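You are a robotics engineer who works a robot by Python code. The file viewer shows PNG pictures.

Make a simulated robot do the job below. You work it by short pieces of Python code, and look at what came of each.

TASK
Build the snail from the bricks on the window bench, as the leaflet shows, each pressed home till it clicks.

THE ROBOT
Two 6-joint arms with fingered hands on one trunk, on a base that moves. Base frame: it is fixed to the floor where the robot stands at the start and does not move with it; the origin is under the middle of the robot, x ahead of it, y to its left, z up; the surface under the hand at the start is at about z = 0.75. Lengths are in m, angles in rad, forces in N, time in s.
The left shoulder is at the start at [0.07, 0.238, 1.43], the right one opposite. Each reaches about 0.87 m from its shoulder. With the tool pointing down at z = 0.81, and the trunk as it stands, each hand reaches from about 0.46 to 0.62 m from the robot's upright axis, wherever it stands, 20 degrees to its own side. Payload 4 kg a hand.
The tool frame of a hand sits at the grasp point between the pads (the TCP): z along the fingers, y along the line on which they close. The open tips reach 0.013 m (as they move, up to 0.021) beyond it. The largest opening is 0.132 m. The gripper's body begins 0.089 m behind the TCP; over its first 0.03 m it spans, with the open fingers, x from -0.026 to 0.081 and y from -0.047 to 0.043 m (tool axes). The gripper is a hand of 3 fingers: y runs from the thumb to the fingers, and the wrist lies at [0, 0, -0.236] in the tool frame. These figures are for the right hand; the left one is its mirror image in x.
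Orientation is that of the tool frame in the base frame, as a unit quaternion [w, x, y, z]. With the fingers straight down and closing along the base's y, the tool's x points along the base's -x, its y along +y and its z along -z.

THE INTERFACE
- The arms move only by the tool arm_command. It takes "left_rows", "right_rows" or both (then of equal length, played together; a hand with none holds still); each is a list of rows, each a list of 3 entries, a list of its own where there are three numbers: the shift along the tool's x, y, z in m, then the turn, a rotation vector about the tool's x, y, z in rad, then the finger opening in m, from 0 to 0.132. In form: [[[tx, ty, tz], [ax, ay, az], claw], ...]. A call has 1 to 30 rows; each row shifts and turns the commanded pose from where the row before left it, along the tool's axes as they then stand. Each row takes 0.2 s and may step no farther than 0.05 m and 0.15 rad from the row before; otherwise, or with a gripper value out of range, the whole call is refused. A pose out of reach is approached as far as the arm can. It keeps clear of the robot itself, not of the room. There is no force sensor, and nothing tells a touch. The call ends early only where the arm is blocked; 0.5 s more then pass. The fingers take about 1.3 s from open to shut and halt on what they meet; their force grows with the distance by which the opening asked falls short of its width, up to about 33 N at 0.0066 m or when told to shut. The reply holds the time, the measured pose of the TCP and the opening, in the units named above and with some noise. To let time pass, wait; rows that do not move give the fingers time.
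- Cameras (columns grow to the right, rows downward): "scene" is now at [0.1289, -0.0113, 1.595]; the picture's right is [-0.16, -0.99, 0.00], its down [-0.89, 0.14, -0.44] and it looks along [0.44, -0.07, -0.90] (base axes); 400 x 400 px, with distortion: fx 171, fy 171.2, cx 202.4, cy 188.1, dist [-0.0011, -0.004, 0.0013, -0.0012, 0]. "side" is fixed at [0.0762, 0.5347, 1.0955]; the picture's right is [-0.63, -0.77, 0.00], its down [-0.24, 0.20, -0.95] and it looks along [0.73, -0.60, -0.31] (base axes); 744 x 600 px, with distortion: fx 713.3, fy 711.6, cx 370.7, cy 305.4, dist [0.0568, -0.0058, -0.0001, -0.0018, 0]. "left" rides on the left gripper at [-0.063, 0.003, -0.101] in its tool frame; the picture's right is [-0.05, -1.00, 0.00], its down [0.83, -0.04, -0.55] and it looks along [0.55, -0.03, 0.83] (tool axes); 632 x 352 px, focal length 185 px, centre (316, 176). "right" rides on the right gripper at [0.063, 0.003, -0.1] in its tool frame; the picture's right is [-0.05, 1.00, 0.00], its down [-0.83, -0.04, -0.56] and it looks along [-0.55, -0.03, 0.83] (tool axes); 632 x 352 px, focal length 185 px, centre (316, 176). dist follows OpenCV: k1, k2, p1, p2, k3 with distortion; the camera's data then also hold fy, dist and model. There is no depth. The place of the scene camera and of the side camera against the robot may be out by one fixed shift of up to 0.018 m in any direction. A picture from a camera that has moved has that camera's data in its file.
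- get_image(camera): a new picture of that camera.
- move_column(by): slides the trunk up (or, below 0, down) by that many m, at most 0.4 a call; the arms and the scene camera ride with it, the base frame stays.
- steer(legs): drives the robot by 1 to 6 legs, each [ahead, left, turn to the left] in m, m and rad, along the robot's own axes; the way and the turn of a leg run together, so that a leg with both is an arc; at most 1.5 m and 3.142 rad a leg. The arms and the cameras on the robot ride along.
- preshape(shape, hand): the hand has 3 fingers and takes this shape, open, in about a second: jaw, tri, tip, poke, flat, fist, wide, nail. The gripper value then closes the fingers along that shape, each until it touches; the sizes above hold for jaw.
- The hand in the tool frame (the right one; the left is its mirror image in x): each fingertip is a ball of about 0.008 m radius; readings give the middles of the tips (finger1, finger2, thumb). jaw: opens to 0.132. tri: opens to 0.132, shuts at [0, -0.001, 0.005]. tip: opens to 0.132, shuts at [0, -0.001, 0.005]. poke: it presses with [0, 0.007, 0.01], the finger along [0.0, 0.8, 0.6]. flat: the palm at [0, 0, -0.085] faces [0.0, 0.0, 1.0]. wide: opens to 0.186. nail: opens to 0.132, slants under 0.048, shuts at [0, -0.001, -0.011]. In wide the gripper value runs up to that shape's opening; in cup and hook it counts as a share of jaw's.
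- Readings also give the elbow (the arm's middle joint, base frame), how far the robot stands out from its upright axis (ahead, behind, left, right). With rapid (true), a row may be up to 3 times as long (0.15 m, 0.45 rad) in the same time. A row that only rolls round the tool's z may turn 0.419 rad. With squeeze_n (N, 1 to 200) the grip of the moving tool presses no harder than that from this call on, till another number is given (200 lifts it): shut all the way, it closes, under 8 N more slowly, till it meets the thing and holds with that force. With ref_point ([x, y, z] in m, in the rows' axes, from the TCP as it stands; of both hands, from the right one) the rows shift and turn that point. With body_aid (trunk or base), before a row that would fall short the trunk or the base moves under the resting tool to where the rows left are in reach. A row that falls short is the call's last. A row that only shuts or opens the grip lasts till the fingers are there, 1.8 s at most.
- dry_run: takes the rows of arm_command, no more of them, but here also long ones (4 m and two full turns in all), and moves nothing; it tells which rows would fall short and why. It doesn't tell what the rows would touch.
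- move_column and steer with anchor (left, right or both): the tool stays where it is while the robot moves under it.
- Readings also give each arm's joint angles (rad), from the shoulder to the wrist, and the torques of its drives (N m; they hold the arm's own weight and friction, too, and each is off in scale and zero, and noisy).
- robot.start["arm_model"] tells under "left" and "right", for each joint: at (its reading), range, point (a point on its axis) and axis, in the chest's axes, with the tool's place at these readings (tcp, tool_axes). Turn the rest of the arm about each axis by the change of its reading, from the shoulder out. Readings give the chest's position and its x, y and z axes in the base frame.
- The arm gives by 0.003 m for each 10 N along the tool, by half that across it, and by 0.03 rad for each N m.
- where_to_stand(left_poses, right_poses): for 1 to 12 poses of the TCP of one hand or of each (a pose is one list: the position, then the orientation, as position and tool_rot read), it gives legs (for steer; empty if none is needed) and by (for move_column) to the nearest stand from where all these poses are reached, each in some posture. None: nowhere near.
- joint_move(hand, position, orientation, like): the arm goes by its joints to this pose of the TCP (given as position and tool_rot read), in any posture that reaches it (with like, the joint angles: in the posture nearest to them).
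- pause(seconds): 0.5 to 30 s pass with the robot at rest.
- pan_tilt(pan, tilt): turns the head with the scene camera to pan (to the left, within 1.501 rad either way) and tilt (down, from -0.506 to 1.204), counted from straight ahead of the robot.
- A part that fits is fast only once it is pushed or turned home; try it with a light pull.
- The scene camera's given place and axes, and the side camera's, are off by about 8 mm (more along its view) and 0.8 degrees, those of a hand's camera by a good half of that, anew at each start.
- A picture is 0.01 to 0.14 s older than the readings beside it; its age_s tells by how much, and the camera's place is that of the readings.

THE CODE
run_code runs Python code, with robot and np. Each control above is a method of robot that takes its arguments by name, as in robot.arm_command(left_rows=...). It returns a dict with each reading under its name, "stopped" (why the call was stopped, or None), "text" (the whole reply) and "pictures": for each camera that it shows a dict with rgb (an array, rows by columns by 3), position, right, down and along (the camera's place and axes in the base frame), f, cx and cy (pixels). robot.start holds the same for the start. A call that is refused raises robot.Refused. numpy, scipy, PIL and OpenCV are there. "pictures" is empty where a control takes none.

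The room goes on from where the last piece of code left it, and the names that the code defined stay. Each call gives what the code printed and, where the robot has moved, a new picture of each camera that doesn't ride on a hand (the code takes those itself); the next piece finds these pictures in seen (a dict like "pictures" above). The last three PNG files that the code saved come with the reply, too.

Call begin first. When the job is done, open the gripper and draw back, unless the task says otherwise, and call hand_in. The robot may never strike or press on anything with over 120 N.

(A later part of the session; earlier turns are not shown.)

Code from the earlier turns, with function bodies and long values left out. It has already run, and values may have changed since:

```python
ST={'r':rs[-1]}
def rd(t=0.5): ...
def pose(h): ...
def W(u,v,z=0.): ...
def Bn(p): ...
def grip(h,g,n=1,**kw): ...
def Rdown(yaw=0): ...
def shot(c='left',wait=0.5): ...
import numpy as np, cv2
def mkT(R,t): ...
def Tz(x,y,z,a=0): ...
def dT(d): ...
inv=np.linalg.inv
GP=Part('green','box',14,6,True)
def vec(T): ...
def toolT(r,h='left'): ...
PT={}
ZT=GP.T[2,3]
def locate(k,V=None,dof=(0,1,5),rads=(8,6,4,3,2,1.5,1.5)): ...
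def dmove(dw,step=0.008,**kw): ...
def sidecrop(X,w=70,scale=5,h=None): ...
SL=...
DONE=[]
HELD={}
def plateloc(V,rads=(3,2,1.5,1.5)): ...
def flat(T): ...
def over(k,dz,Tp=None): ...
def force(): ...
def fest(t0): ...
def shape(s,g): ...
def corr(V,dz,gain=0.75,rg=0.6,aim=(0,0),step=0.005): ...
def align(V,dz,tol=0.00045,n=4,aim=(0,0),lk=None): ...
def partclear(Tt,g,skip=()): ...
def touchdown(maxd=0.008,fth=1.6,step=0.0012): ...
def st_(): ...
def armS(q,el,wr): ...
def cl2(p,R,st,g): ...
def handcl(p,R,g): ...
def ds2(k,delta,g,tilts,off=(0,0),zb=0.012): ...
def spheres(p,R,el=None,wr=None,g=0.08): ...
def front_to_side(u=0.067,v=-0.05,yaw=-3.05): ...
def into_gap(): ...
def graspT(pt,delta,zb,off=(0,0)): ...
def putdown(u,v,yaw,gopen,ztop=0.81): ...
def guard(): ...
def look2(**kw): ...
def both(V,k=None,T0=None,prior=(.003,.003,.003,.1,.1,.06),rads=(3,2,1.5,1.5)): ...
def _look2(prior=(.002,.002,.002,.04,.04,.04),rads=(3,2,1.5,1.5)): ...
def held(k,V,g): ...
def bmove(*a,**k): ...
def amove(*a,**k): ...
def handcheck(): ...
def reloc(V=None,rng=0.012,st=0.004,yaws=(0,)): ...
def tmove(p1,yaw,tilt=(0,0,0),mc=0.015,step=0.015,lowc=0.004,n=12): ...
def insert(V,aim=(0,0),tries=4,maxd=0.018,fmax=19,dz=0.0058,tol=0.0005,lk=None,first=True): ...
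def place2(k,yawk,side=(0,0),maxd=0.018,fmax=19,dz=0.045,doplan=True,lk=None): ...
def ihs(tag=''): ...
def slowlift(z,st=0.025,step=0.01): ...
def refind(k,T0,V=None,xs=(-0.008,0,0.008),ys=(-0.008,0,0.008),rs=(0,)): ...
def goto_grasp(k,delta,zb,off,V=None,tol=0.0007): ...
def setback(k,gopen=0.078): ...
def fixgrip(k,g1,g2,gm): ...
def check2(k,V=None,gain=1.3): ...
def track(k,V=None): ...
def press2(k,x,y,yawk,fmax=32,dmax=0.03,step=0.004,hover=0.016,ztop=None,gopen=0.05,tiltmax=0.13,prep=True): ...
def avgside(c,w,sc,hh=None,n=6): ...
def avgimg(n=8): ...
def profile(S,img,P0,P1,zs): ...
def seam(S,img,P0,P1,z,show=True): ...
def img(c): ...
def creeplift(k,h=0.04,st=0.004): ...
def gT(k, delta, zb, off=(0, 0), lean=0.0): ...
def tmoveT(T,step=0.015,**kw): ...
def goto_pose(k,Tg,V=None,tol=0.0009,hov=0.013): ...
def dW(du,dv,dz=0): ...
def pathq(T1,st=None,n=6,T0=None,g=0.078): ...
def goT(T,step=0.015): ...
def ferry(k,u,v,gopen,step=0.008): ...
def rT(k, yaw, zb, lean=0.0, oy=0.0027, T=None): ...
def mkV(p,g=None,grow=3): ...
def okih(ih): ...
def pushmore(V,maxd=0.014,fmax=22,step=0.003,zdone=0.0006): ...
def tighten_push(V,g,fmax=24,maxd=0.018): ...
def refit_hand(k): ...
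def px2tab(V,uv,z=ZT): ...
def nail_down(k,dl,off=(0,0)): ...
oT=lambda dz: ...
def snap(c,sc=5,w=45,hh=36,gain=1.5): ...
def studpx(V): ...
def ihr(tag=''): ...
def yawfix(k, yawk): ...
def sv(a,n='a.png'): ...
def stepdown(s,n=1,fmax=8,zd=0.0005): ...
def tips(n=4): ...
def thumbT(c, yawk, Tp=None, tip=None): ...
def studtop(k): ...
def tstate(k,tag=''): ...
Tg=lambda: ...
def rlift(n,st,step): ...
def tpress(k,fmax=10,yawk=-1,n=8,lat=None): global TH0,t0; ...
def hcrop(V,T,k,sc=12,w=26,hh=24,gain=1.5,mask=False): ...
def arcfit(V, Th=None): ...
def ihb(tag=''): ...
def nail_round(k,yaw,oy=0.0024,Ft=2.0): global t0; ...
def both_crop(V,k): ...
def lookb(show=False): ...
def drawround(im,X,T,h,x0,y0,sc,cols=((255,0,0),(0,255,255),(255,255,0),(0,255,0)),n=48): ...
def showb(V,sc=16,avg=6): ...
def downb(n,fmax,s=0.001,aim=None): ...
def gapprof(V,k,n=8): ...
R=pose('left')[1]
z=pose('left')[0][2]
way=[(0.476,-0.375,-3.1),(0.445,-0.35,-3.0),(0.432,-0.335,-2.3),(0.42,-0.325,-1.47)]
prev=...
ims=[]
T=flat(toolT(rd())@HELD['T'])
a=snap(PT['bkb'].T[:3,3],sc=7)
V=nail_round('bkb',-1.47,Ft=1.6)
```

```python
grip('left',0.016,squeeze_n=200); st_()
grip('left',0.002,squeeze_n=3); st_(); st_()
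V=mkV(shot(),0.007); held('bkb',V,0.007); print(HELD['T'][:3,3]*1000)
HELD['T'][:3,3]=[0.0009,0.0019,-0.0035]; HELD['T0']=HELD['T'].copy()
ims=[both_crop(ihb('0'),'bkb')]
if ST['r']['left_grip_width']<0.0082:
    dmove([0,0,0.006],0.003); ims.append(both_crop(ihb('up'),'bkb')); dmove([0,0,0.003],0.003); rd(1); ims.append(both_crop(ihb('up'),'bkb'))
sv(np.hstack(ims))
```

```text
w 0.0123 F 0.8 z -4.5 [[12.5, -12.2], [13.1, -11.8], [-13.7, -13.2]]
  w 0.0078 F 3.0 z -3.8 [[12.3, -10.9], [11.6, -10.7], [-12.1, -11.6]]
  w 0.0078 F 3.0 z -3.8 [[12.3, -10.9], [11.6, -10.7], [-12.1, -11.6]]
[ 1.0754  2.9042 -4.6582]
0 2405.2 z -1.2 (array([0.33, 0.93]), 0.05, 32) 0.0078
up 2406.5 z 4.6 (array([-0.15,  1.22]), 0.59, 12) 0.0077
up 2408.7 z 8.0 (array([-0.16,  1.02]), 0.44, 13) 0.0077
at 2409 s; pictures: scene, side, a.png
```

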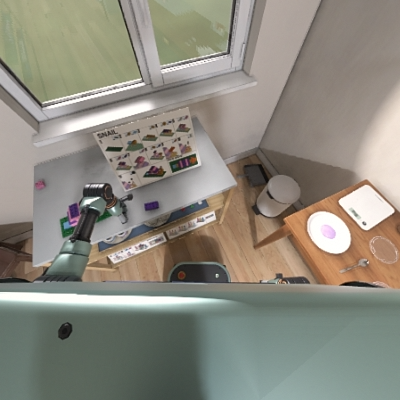

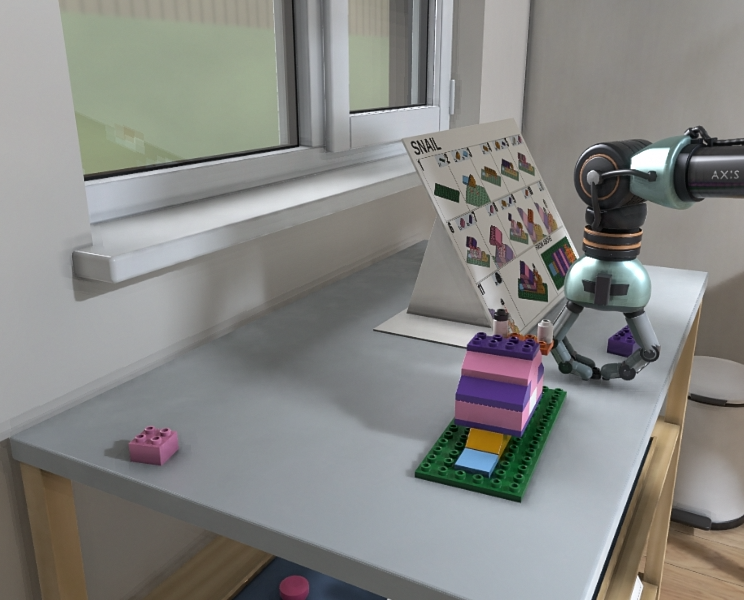

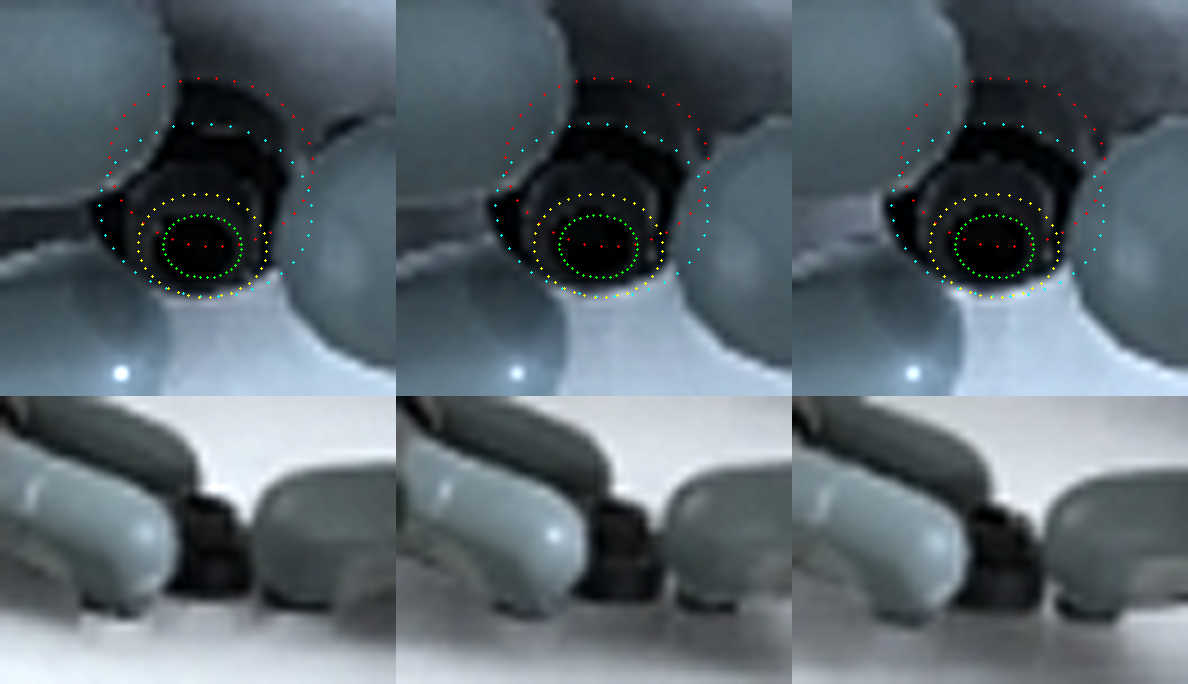

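```python
HELD['T'][:3,3]=[0.0008,0.0027,-0.0035]; HELD['T0']=HELD['T'].copy()
z=pose('left')[0][2]
tmove(W(0.45,-0.32,z),-1.47,step=0.007,lowc=-0.01); V=ihb('f'); ims=[V.c]
for i in range(3):
    dmove([0,0,0.025],0.007); V=ihb('up'); ims.append(V.c)
sv(np.hstack(ims))
```

```text
f 2410.5 z 7.9 (array([0.07, 0.03]), 0.39, 11) 0.0077
up 2412.2 z 32.4 (array([ 0.33, -0.17]), 0.06, 118) 0.0077
up 2413.8 z 56.7 (array([ 0.3 , -0.07]), 0.08, 150) 0.0077
up 2415.5 z 82.1 (array([ 0.3 , -0.07]), 0.08, 148) 0.0077
at 2416 s; pictures: scene, side, a.png
```

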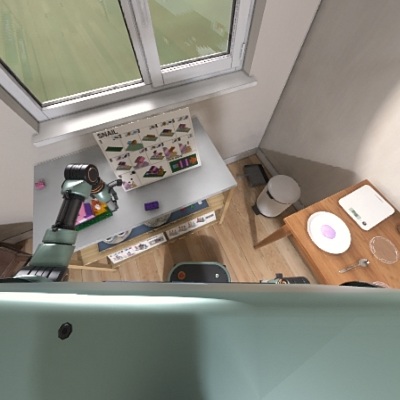

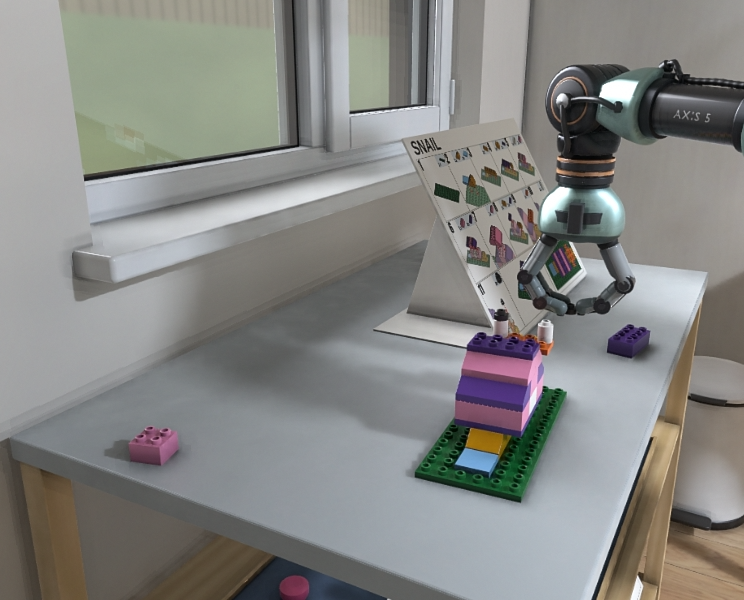

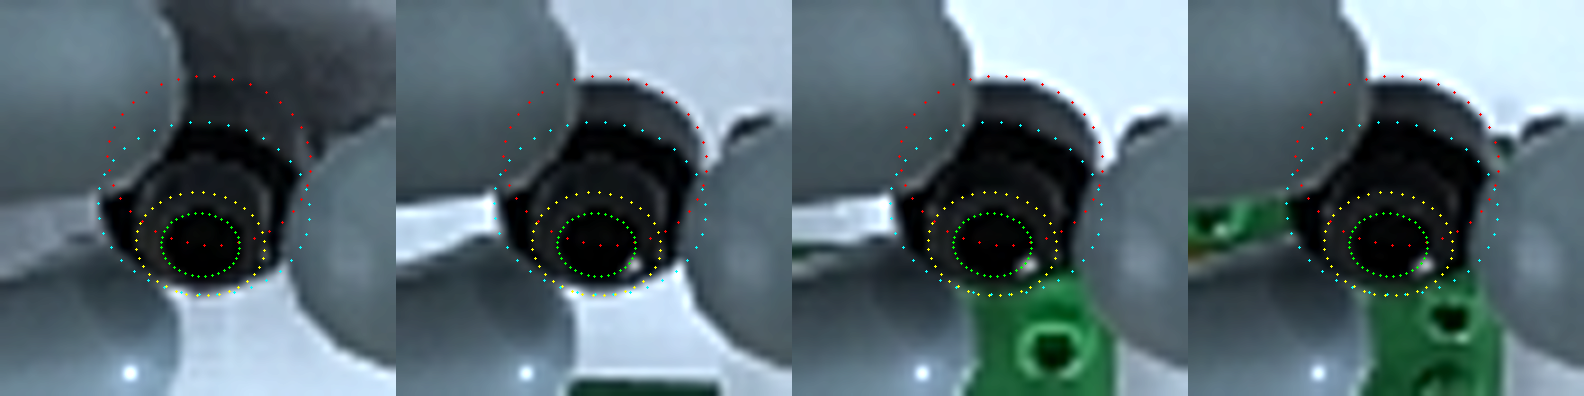

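```python
HELD['T'][:3,3]=[0.0002,0.0026,-0.0045]; HELD['T0']=HELD['T'].copy()
dmove([0,0,0.027],0.007); V=mkV(shot(),0.007); Tp,info=plateloc(V,(6,4,3,2,1.5,1.5)); print((vec(inv(GP.T)@Tp)*1000).round(1),info['inl']); GP.T=flat(Tp)
yawfix('bkb',-1); T=over('bkb',0.019); print(Bn(T[:3,3]),Bn(pose('left')[0])); tmoveT(T,step=0.006,lowc=-0.01); V=lookb()
corr(V,0.011,gain=0.9); V=lookb(); sv(showb(V)); sv(np.clip(sidecrop((GP.T@SL['bkb'])[:3,3]+dW(0.02,0,0.01),45,10,30)*1.2,0,255),'b.png')
```

```text
[  0.4   0.3  -0.2 -10.4  -4.1  -2.1] 0.74
yaw left [-0.004 -0.002  0.   ]
[ 0.4546 -0.2455  0.8549] [ 0.4494 -0.3189  0.8559]
   bkb [-0.1  0.2 18.   1.2  7.4  6.6] 0.83 (array([-1.67,  1.69]), 0.71, 50) 0.0076
   bkb [-0.5  0.3 10.8  2.6 -3.7  6.2] 0.85 (array([-0.62, -0.25]), 0.72, 63) 0.0076
at 2422 s; pictures: scene, side, a.png, b.png
```

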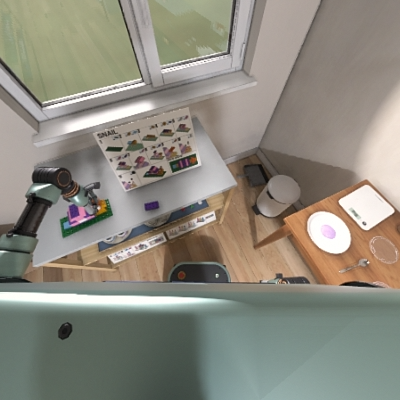

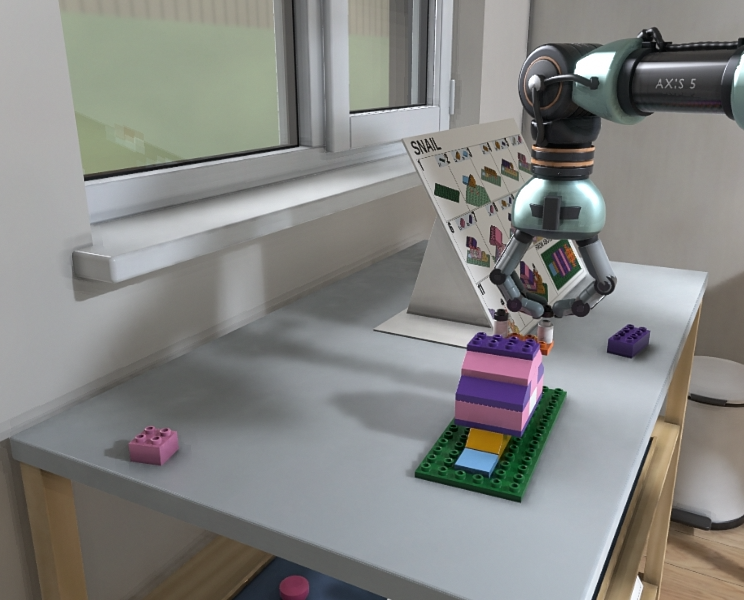

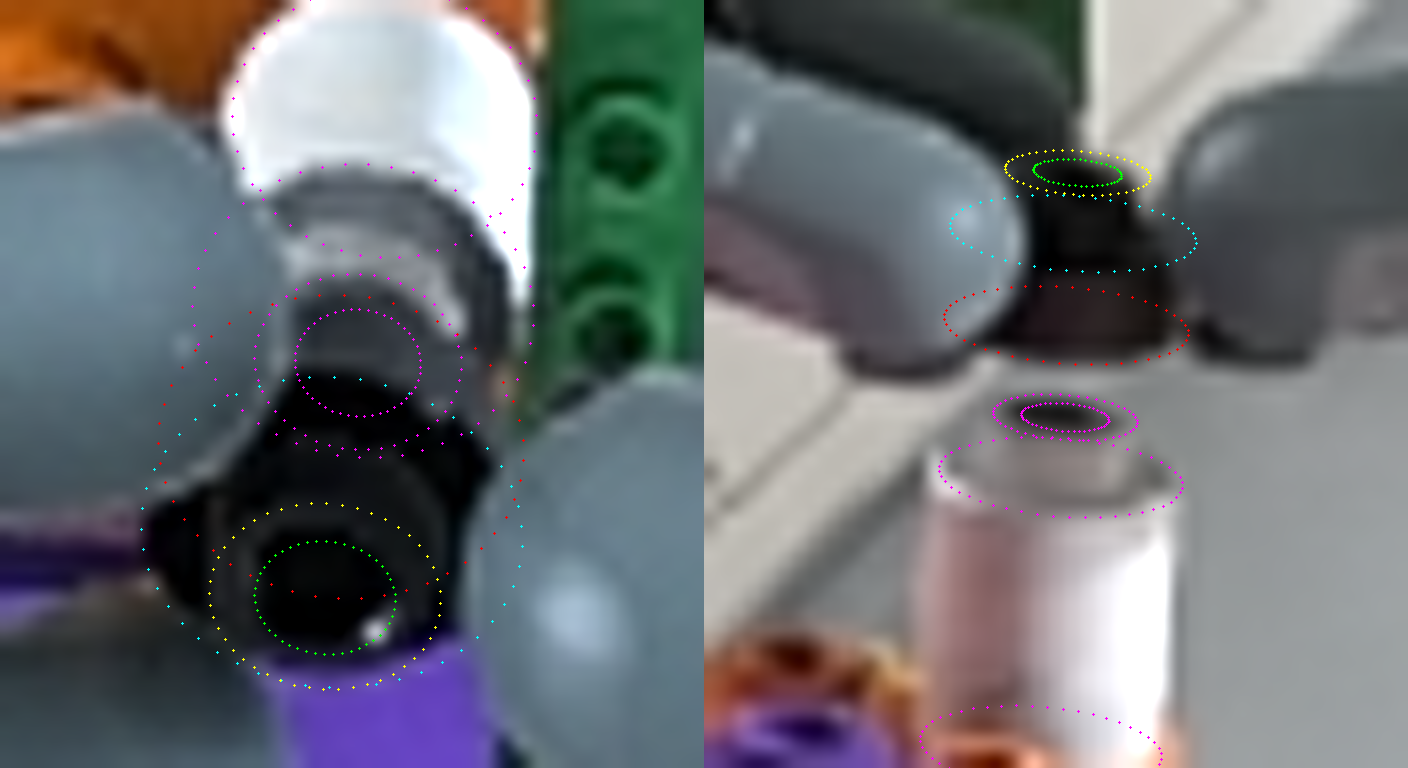

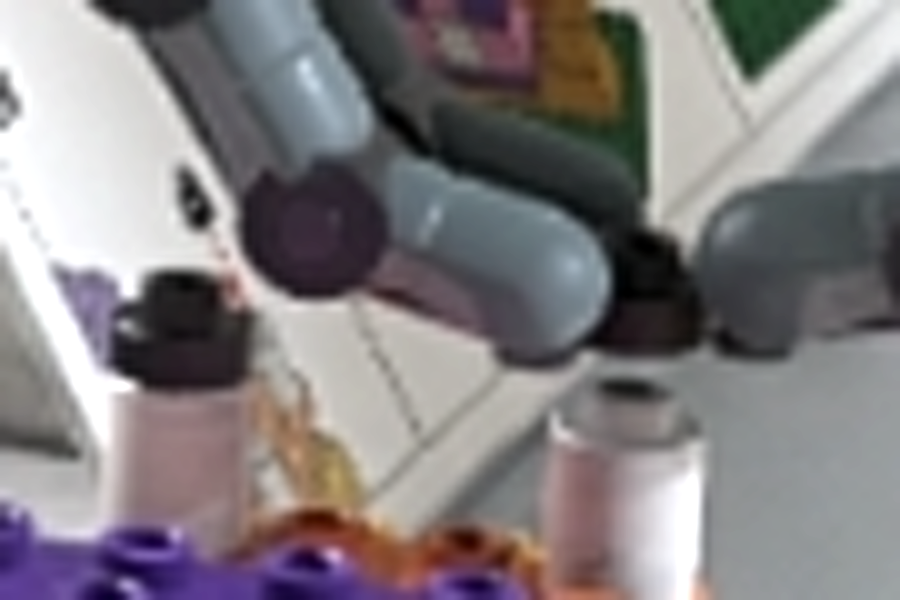

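```python
AIM=np.array([-0.0004,0.0])
V=align(V,0.006,n=5,tol=0.0004,aim=AIM,lk=lookb); a=showb(V)
t0=np.mean([(rd(),force()[0])[1] for i in range(3)],0)
V=downb(5,2.8,aim=AIM); gapprof(V,'bkb'); sv(a,'b.png'); sv(showb(V))
```

```text
bkb [-0.3 -0.4  6.   2.9 -3.4  6.1] 0.86 (array([ 0.1 , -1.89]), 1.0, 66) 0.0076
   bkb [ 0.4  0.1  4.6  2.1 -3.3  6.6] 0.85 (array([-1.93,  0.65]), 0.11, 119) 0.0076
      F -0.6
   bkb [-0.1  0.2  4.   1.8 -3.7  7.3] 0.86 (array([-2.06,  0.44]), 0.14, 126) 0.0076
      F 1.9
   bkb [-0.2  0.2  3.5  1.2 -2.3  9.3] 0.83 (array([-1.8 ,  0.21]), 0.11, 132) 0.0072
      F 1.7
   bkb [ 0.2  0.3  2.6  0.2 -4.7 10.5] 0.84 (array([-1.27,  0.02]), 0.16, 148) 0.0073
      F 1.9
   bkb [ 0.2  0.3  2.6  0.3 -4.9 10.3] 0.84 (array([-1.29,  0.05]), 0.15, 138) 0.0073
      F 1.7
-3.0:128 -2.5:129 -2.0:133 -1.5:135 -1.0:131 -0.5:117 0.0:97 0.5:73 1.0:56 1.5:51 2.0:53 2.5:52 3.0:47 3.5:39 4.0:30 4.5:25 5.0:25 5.5:26 6.0:26 6.5:26 7.0:25 7.5:25 8.0:26 8.5:25 9.0:22 9.5:16 10.0:12 10.5:10 11.0:11 11.5:12 12.0:13
at 2429 s; pictures: scene, side, b.png, a.png
```

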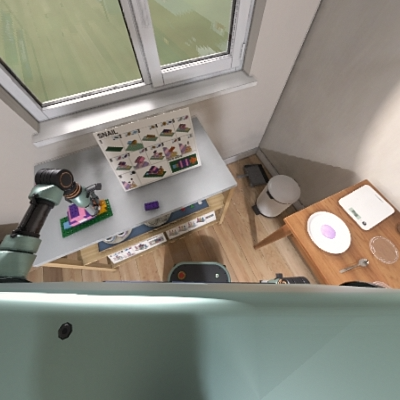

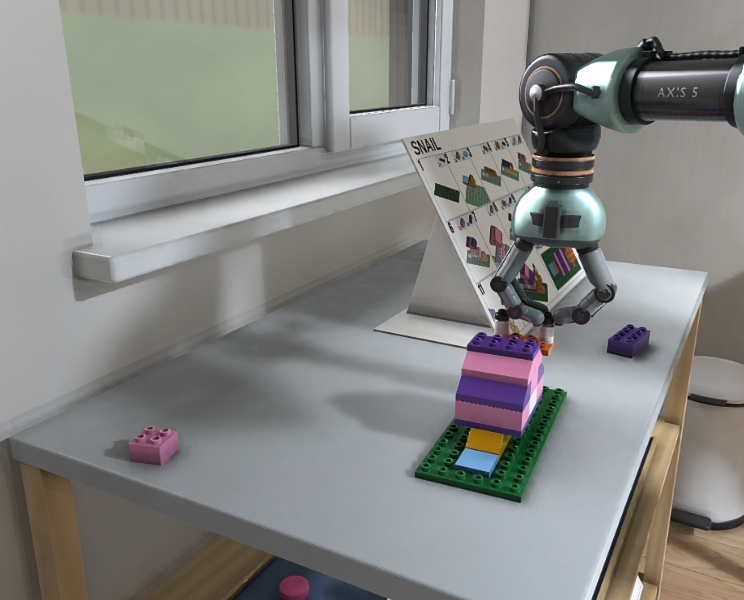

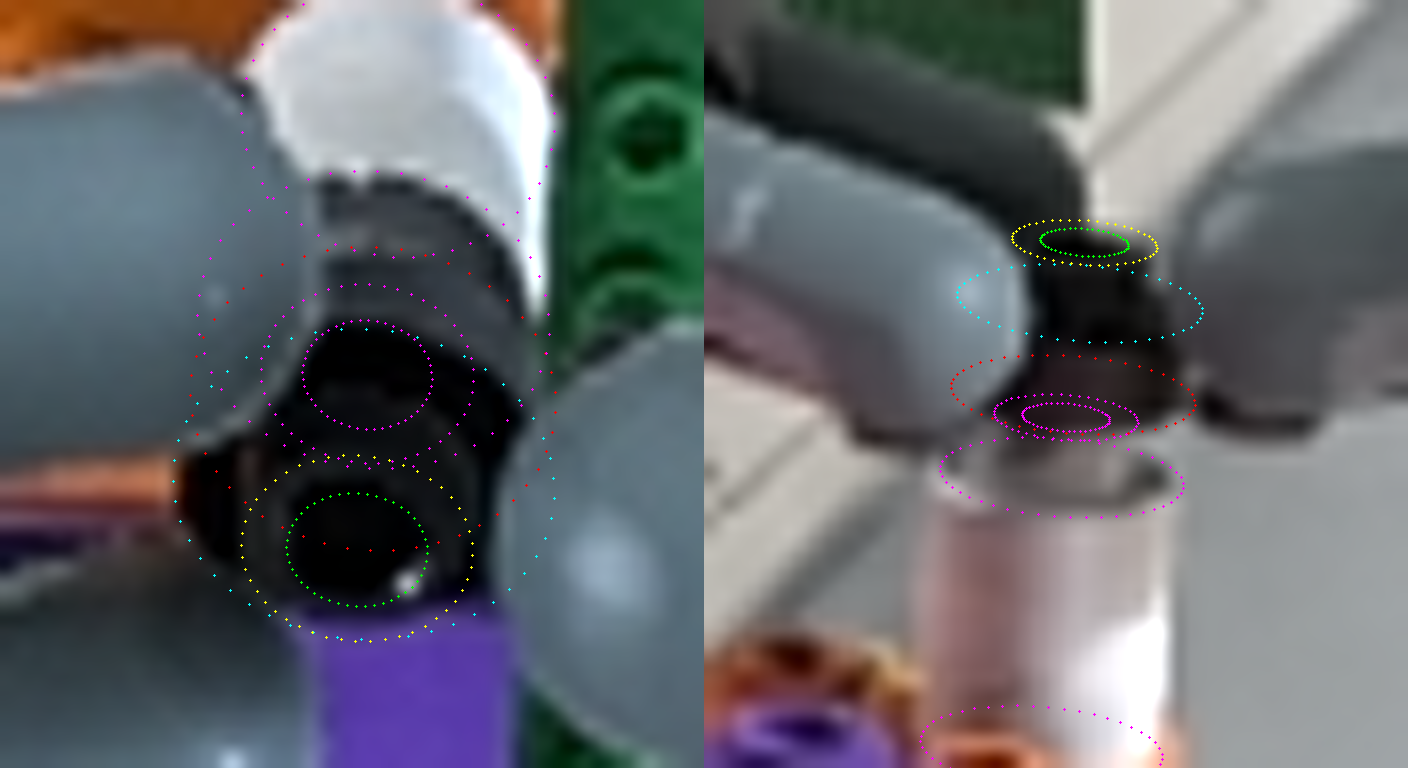

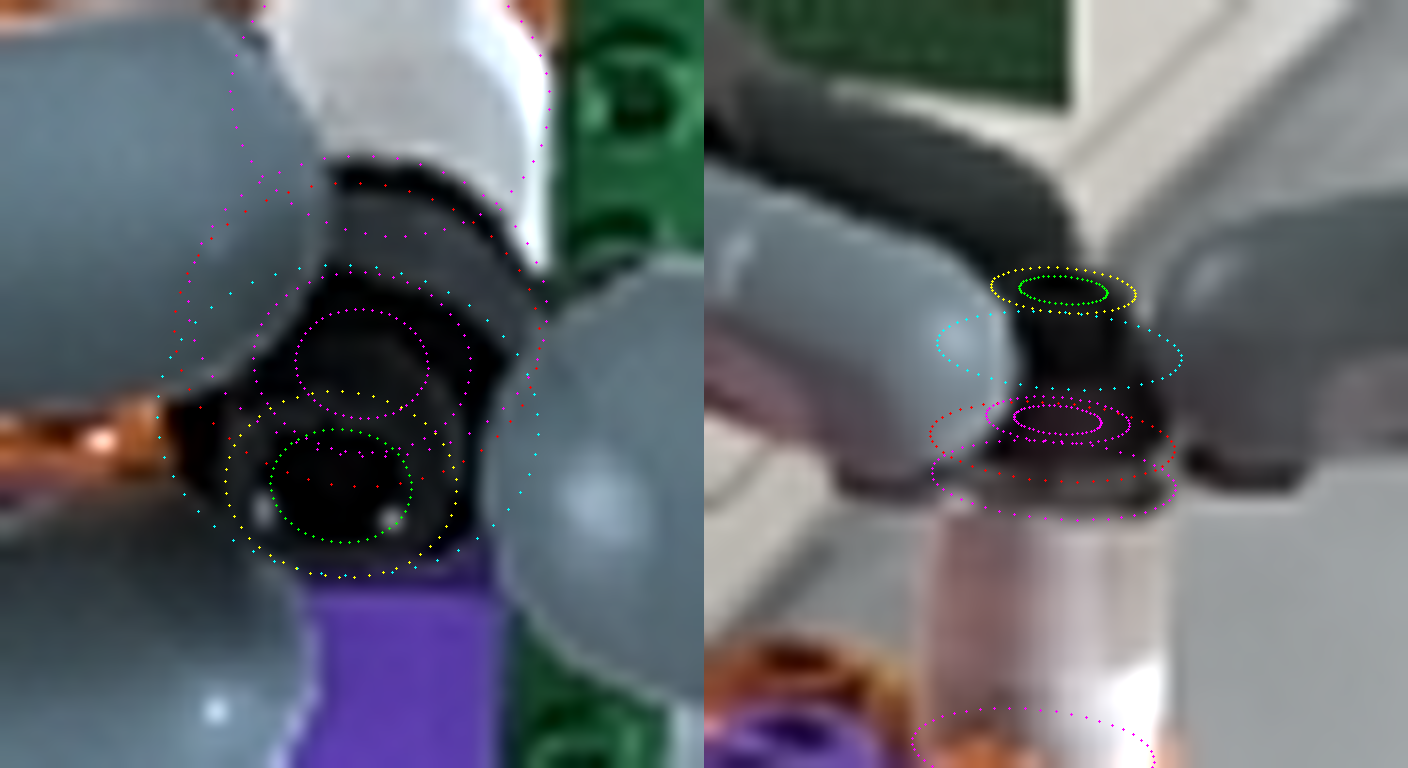

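```python
V=downb(2,6.5); gapprof(V,'bkb'); sv(showb(V)); sv(np.clip(sidecrop((GP.T@SL['bkb'])[:3,3]+dW(0.02,0,0.01),45,10,30)*1.2,0,255),'b.png')
```

```text
bkb [ 0.2  0.3  1.   1.1 -5.1  9.8] 0.85 (array([-0.24, -0.33]), 0.12, 143) 0.0074
      F 4.0
   bkb [ 0.4  0.3  0.3 -0.2 -5.9  9.7] 0.85 (array([ 0.25, -0.13]), 0.06, 138) 0.0071
      F 3.2
-3.0:129 -2.5:131 -2.0:134 -1.5:136 -1.0:133 -0.5:122 0.0:98 0.5:68 1.0:44 1.5:39 2.0:43 2.5:43 3.0:39 3.5:33 4.0:29 4.5:26 5.0:26 5.5:27 6.0:27 6.5:27 7.0:27 7.5:27 8.0:26 8.5:25 9.0:25 9.5:25 10.0:24 10.5:23 11.0:22 11.5:21 12.0:20
at 2431 s; pictures: scene, side, a.png, b.png
```

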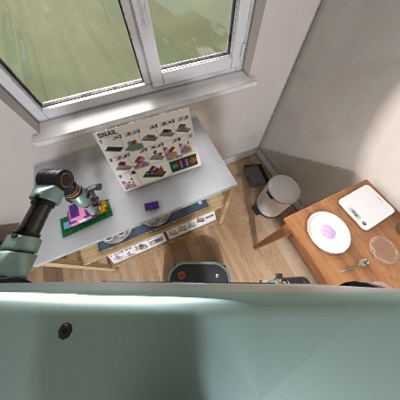

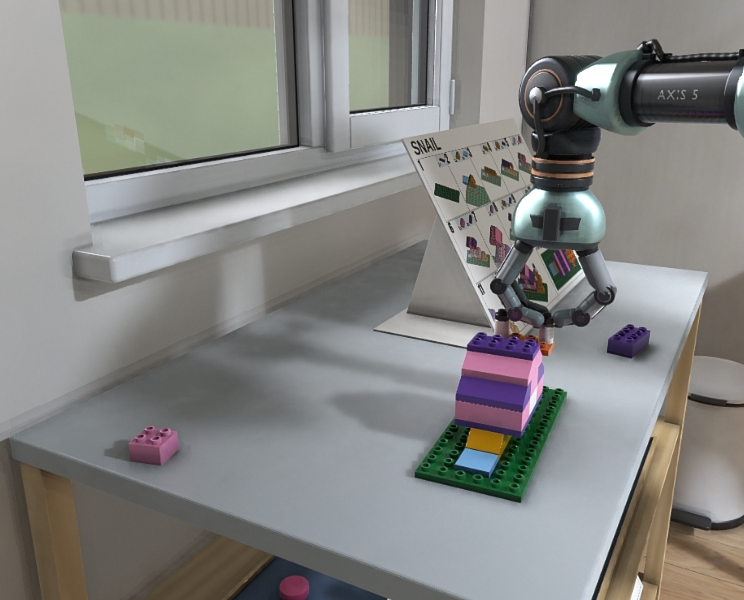

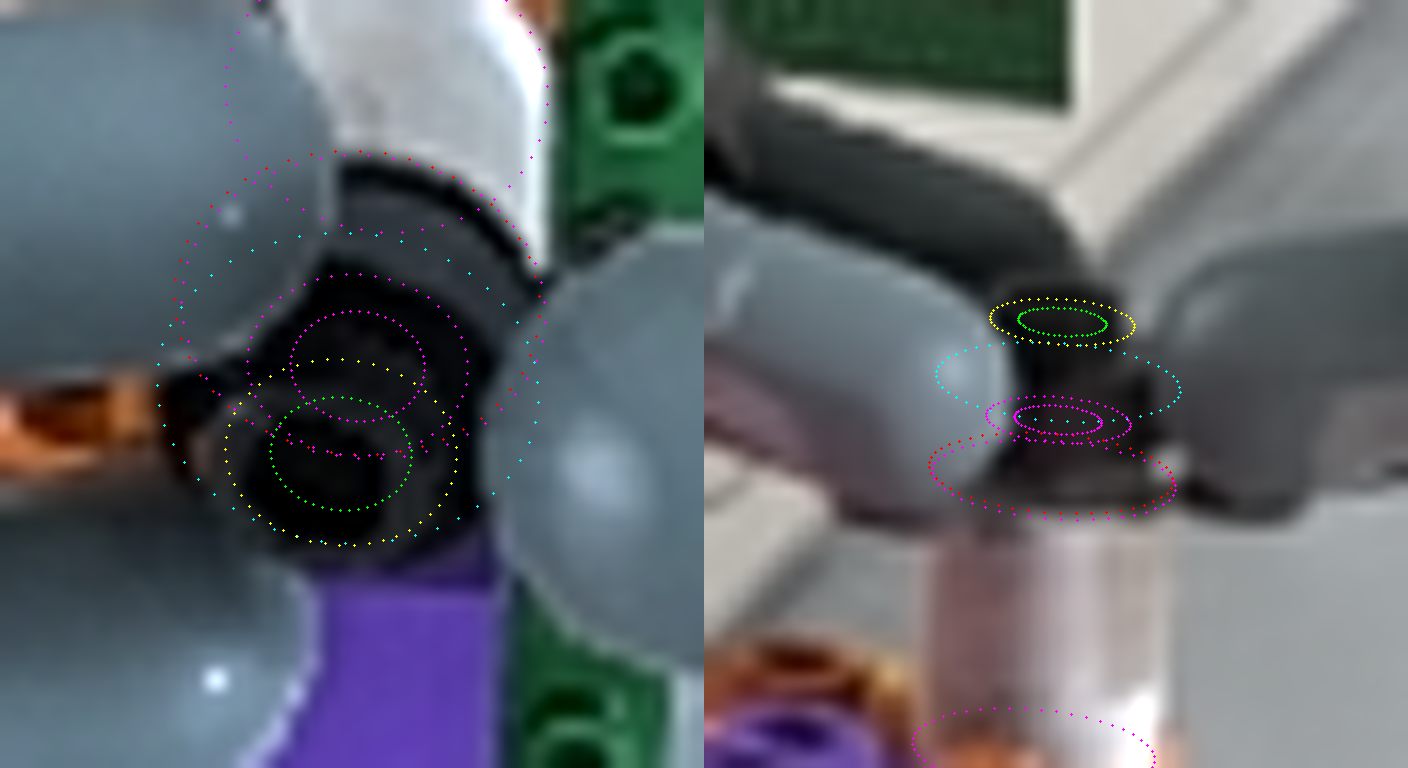

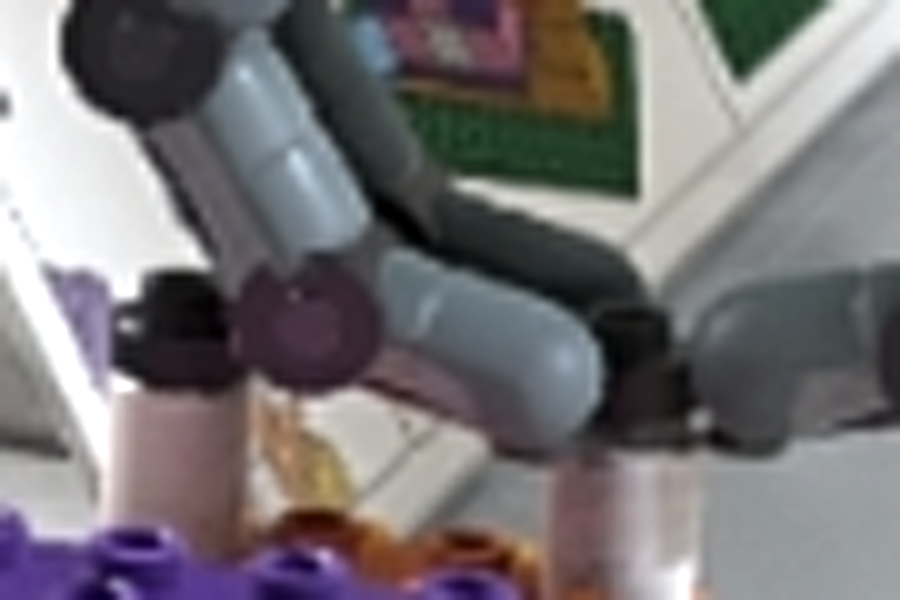

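```python
dmove([0,0,0.0025],0.002); V=lookb(); print(fest(t0)); gapprof(V,'bkb'); a=showb(V)
grip('left',0.013); rd(); V=lookb(); gapprof(V,'bkb'); b=showb(V)
sv(a); sv(b,'b.png')
```

```text
bkb [ 0.4  0.3  1.2 -0.  -4.9  8.9] 0.85 (array([-0.29, -0.23]), 0.07, 134) 0.0065
-1.1549372404748248
-3.0:132 -2.5:133 -2.0:135 -1.5:138 -1.0:138 -0.5:130 0.0:109 0.5:78 1.0:53 1.5:45 2.0:45 2.5:44 3.0:39 3.5:33 4.0:28 4.5:26 5.0:26 5.5:26 6.0:26 6.5:26 7.0:26 7.5:26 8.0:26 8.5:26 9.0:27 9.5:28 10.0:25 10.5:22 11.0:19 11.5:18 12.0:19
   bkb [ 0.4  0.6  1.  -0.9 -5.2  8.5] 0.83 (array([-0.19, -0.37]), 0.11, 145) 0.0119
-3.0:135 -2.5:137 -2.0:139 -1.5:141 -1.0:141 -0.5:133 0.0:110 0.5:78 1.0:54 1.5:49 2.0:51 2.5:49 3.0:43 3.5:36 4.0:31 4.5:30 5.0:30 5.5:31 6.0:31 6.5:31 7.0:31 7.5:31 8.0:31 8.5:31 9.0:30 9.5:28 10.0:27 10.5:28 11.0:29 11.5:30 12.0:31
at 2434 s; pictures: scene, side, a.png, b.png
```

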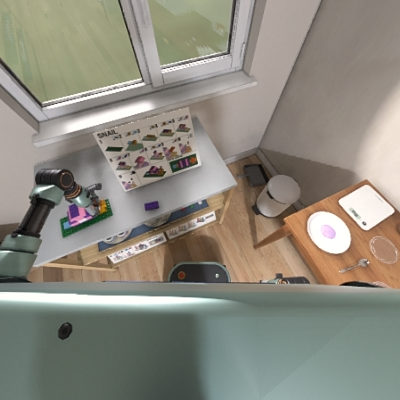

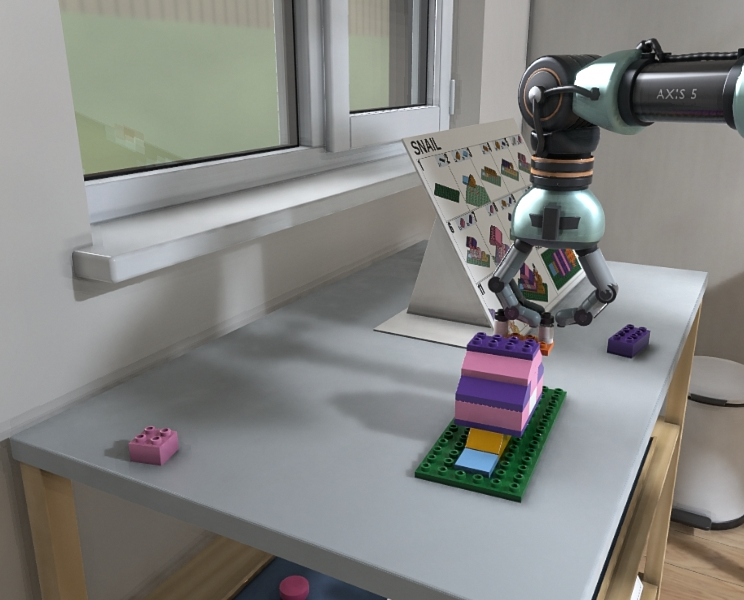

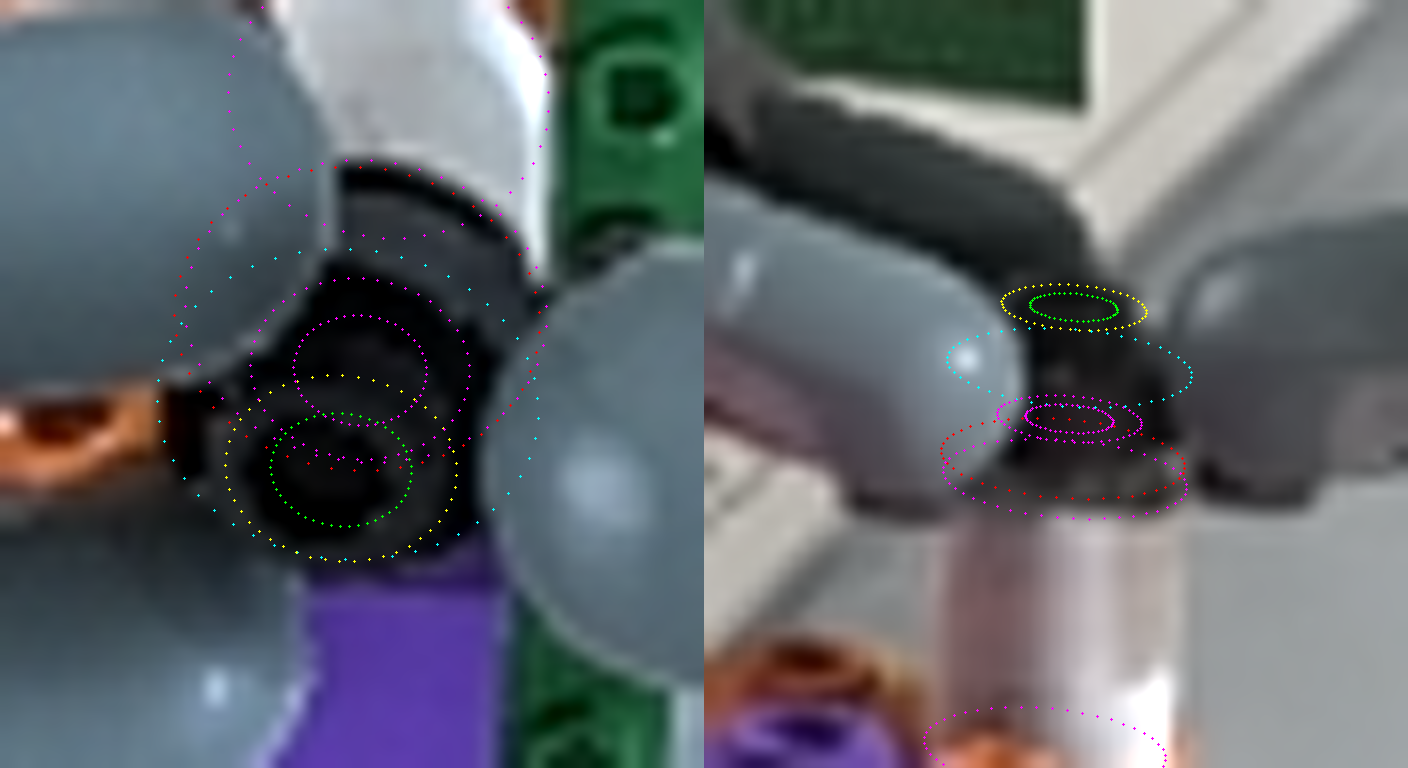

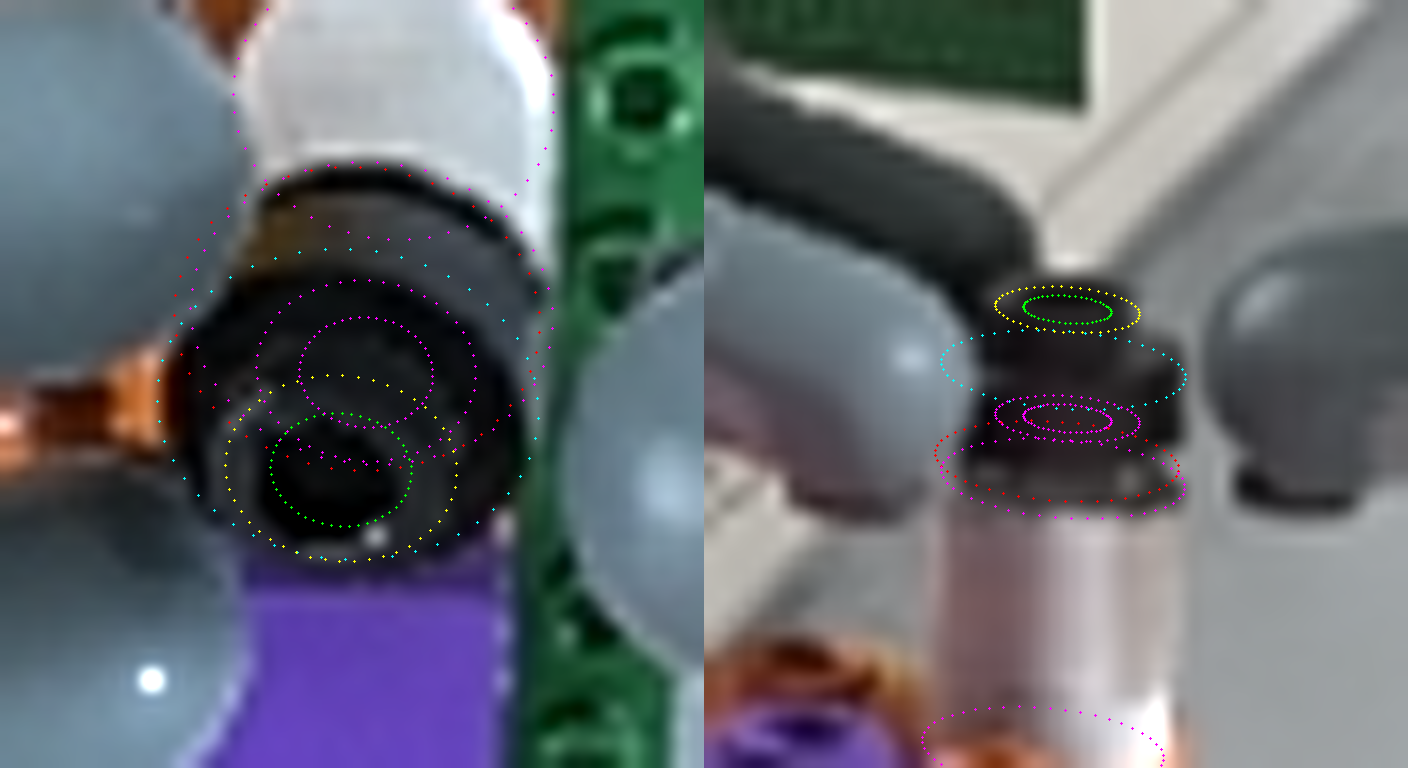

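```python
HELD.clear(); PT['bkb'].T=GP.T@SL['bkb']@Tz(0,0,0.003)
dmove([0,0,0.016],0.003); dmove([0,0,0.034],0.008); shape('jaw',0.06); grip('left',0.06,squeeze_n=200)
dmove(dW(0.012,0,-0.008),0.006)
V=check2('bkb'); sv(V.img); gapprof(V,'bkb'); V=check2('bka'); V=check2('wrb')
```

```text
bkb plate [ 0.2 -0.4  0.3  0.1] 0.89
  bkb [  0.2   0.    2.2 -59.8  17.1   0.6] 0.63 0.84
  bkb [  0.1   0.1   2.2 -58.5  14.1   0.5] 0.64 0.84
  bkb [  0.2   0.1   2.2 -53.6  13.1   0.4] 0.63 0.84
-3.0:160 -2.5:161 -2.0:162 -1.5:164 -1.0:166 -0.5:165 0.0:151 0.5:129 1.0:114 1.5:114 2.0:117 2.5:110 3.0:93 3.5:69 4.0:45 4.5:33 5.0:34 5.5:38 6.0:39 6.5:39 7.0:39 7.5:39 8.0:40 8.5:40 9.0:40 9.5:40 10.0:39 10.5:39 11.0:41 11.5:44 12.0:47
bka plate [ 0.   0.   0.4 -0.3] 0.86
  bka [  0.1   0.   -0.3 -13.9 -17.3  -0.1] 0.65 0.83
  bka [  0.1   0.   -0.2 -14.6 -17.7   0.1] 0.68 0.83
  bka [ 0.1  0.  -0.1 -9.2 -5.1 -0.2] 0.62 0.84
wrb plate [-0.  -0.   0.3  0.2] 0.87
  wrb [  0.4   0.2   0.9  19.8 -30.1  -0. ] 0.7 0.83
  wrb [  1.2   0.2   3.1  -1.1 -28.6  -0.1] 0.73 0.83
  wrb [  1.3   0.2   3.2   0.9 -29.5   0.1] 0.73 0.84
at 2443 s; pictures: scene, side, a.png
```

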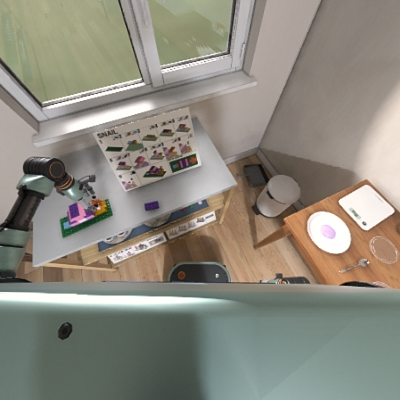

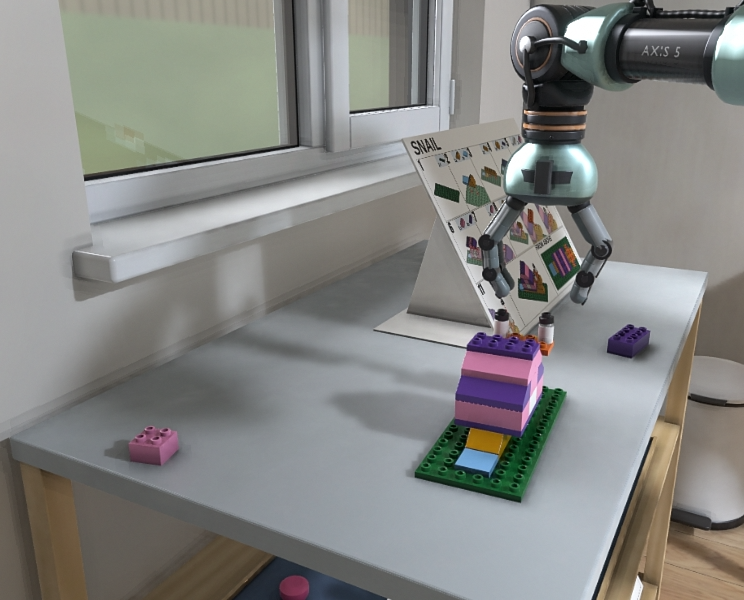

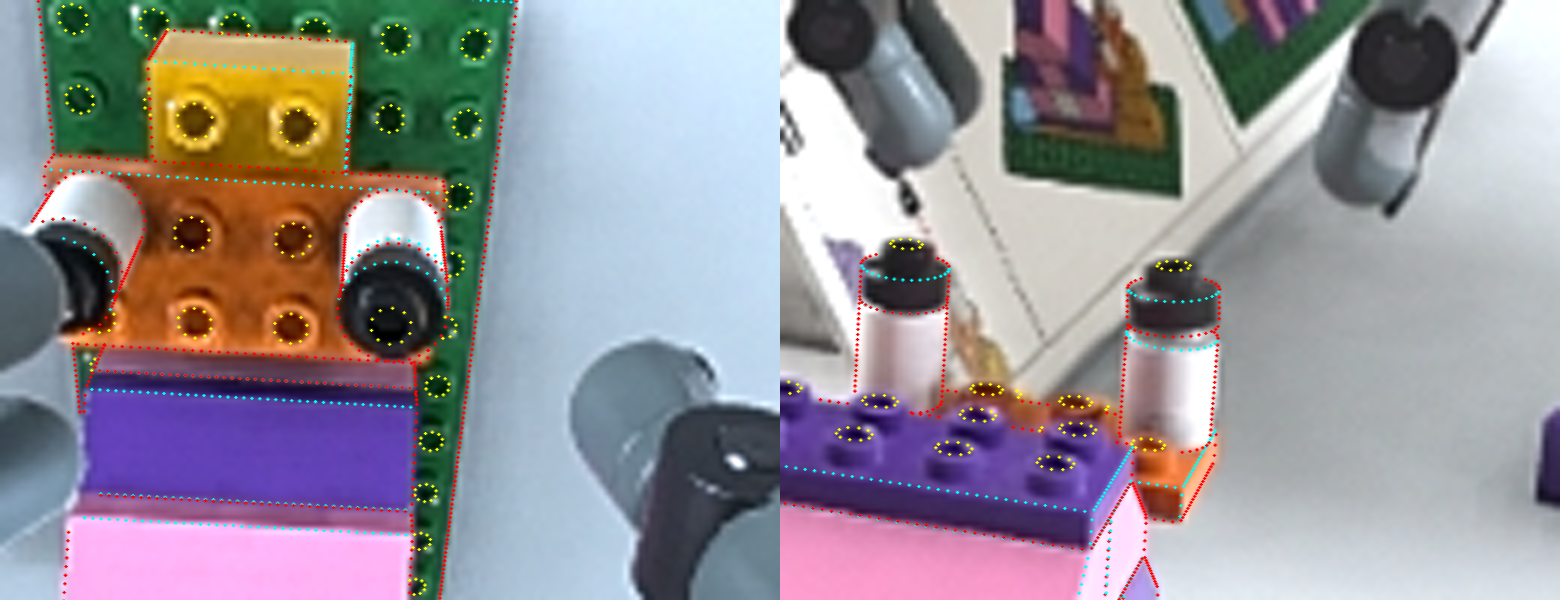

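```python
PT['wrb'].T=GP.T@SL['wrb']; PT['bkb'].T=GP.T@SL['bkb']@dT([0.0001,0.0001,0.0027,-0.05,0,0])
dmove([0,0,0.006]); a=tpress('bkb',fmax=9,n=9); sv(a,'b.png')
dmove(dW(-0.014,0,0.008),0.008); DONE.append('bkb'); V=check2('bkb'); sv(V.img); gapprof(V,'bkb'); gapprof(V,'bka'); V=check2('org')
```

```text
clear (0.0044, 'wrb') top [0.1 0.6 2.7]
 F 0.6 thumb [-0.5 -0.6  5.7] tip [ -0.2 -38.6   4.3] part [ -0.2  -0.1   2.4 -91.6  52.1  -2.5] 0.7 plate [0.8 1. ]
 F -0.3 thumb [0.6 0.2 3.4] tip [ -0.2 -38.6   4.3] part [ -0.    0.2   2.3 -35.2  26.7  -0.2] 0.71 plate [-1.2 -1.4]
 F -0.1 thumb [ 0.1 -0.   1.6] tip [ -0.2 -38.6   4.3] part [ -0.1   0.1   2.3 -55.3  39.4  -0.5] 0.77 plate [ 0.9 -0.1]
 F 1.3 thumb [0.  0.5 0.8] tip [ -0.2 -38.6   4.3] part [ -0.   -0.    2.2 -55.2  27.3  -0.3] 0.76 plate [0.1 0.8]
 F 2.2 thumb [0.1 0.9 0.4] tip [ -0.2 -38.6   4.3] part [  -0.3   -0.3    1.9 -124.4   55.    -0.7] 0.83 plate [-0.5 -0.2]
 F 2.7 thumb [ 0.6 -0.2 -2.3] tip [ -0.1 -38.9   5. ] part [ 0.1 -0.1  0.1  5.7 26.5 -0.5] 0.7 plate [ 0.1 -0.1]
 F 2.8 thumb [-0.3 -1.9 -3.1] tip [  0.  -40.7   4.1] part [-0.5 -0.3 -0.1 13.  31.1 -0.7] 0.9 plate [-0.4  0.2]
 F 4.5 thumb [-0.4 -0.3 -1.9] tip [  0.2 -38.9   3. ] part [-0.4 -0.3 -0.3 -3.9 20.7  0.2] 0.92 plate [ 0.7 -0. ]
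 F 7.0 thumb [-0.4 -0.5 -2.1] tip [  0.2 -38.9   3. ] part [-0.8 -0.2 -0.2 -2.4 45.6  0.3] 0.95 plate [0.1 0.1]
 F 9.8 thumb [-0.2 -0.5 -2.2] tip [  0.2 -38.9   3. ] part [-0.9 -0.1 -0.2  3.4 64.6  0. ] 0.94 plate [-0.5  0.3]
bkb plate [ 0.5 -0.2  0.3  6.2] 0.87
  bkb [ 0.2  0.3 -0.5 -0.7  6.1 -0. ] 0.77 0.82
  bkb [ 0.2  0.3 -0.5  1.3  6.3 -0.2] 0.75 0.82
  bkb [ 0.8  0.4  2.5 13.1 25.   0.1] 0.61 0.82
-3.0:163 -2.5:164 -2.0:166 -1.5:172 -1.0:177 -0.5:166 0.0:130 0.5:86 1.0:53 1.5:35 2.0:30 2.5:33 3.0:36 3.5:37 4.0:37 4.5:36 5.0:37 5.5:39 6.0:38 6.5:30 7.0:21 7.5:21 8.0:30 8.5:38 9.0:39 9.5:37 10.0:36 10.5:37 11.0:43 11.5:47 12.0:40
-3.0:160 -2.5:159 -2.0:160 -1.5:170 -1.0:182 -0.5:169 0.0:117 0.5:57 1.0:28 1.5:27 2.0:34 2.5:37 3.0:37 3.5:38 4.0:38 4.5:39 5.0:39 5.5:38 6.0:36 6.5:33 7.0:31 7.5:32 8.0:35 8.5:39 9.0:41 9.5:40 10.0:41 10.5:43 11.0:42 11.5:39 12.0:35
org plate [-0.   0.   0.2 -0.3] 0.86
  org [ 0.2  0.   0.1  6.1 12.  -0.5] 0.79 0.84
  org [ 0.2  0.   0.1  6.7 12.1 -0.6] 0.79 0.83
  org [ 0.1  0.   0.1  4.4 13.9  0.1] 0.8 0.84
at 2464 s; pictures: scene, side, b.png, a.png
```

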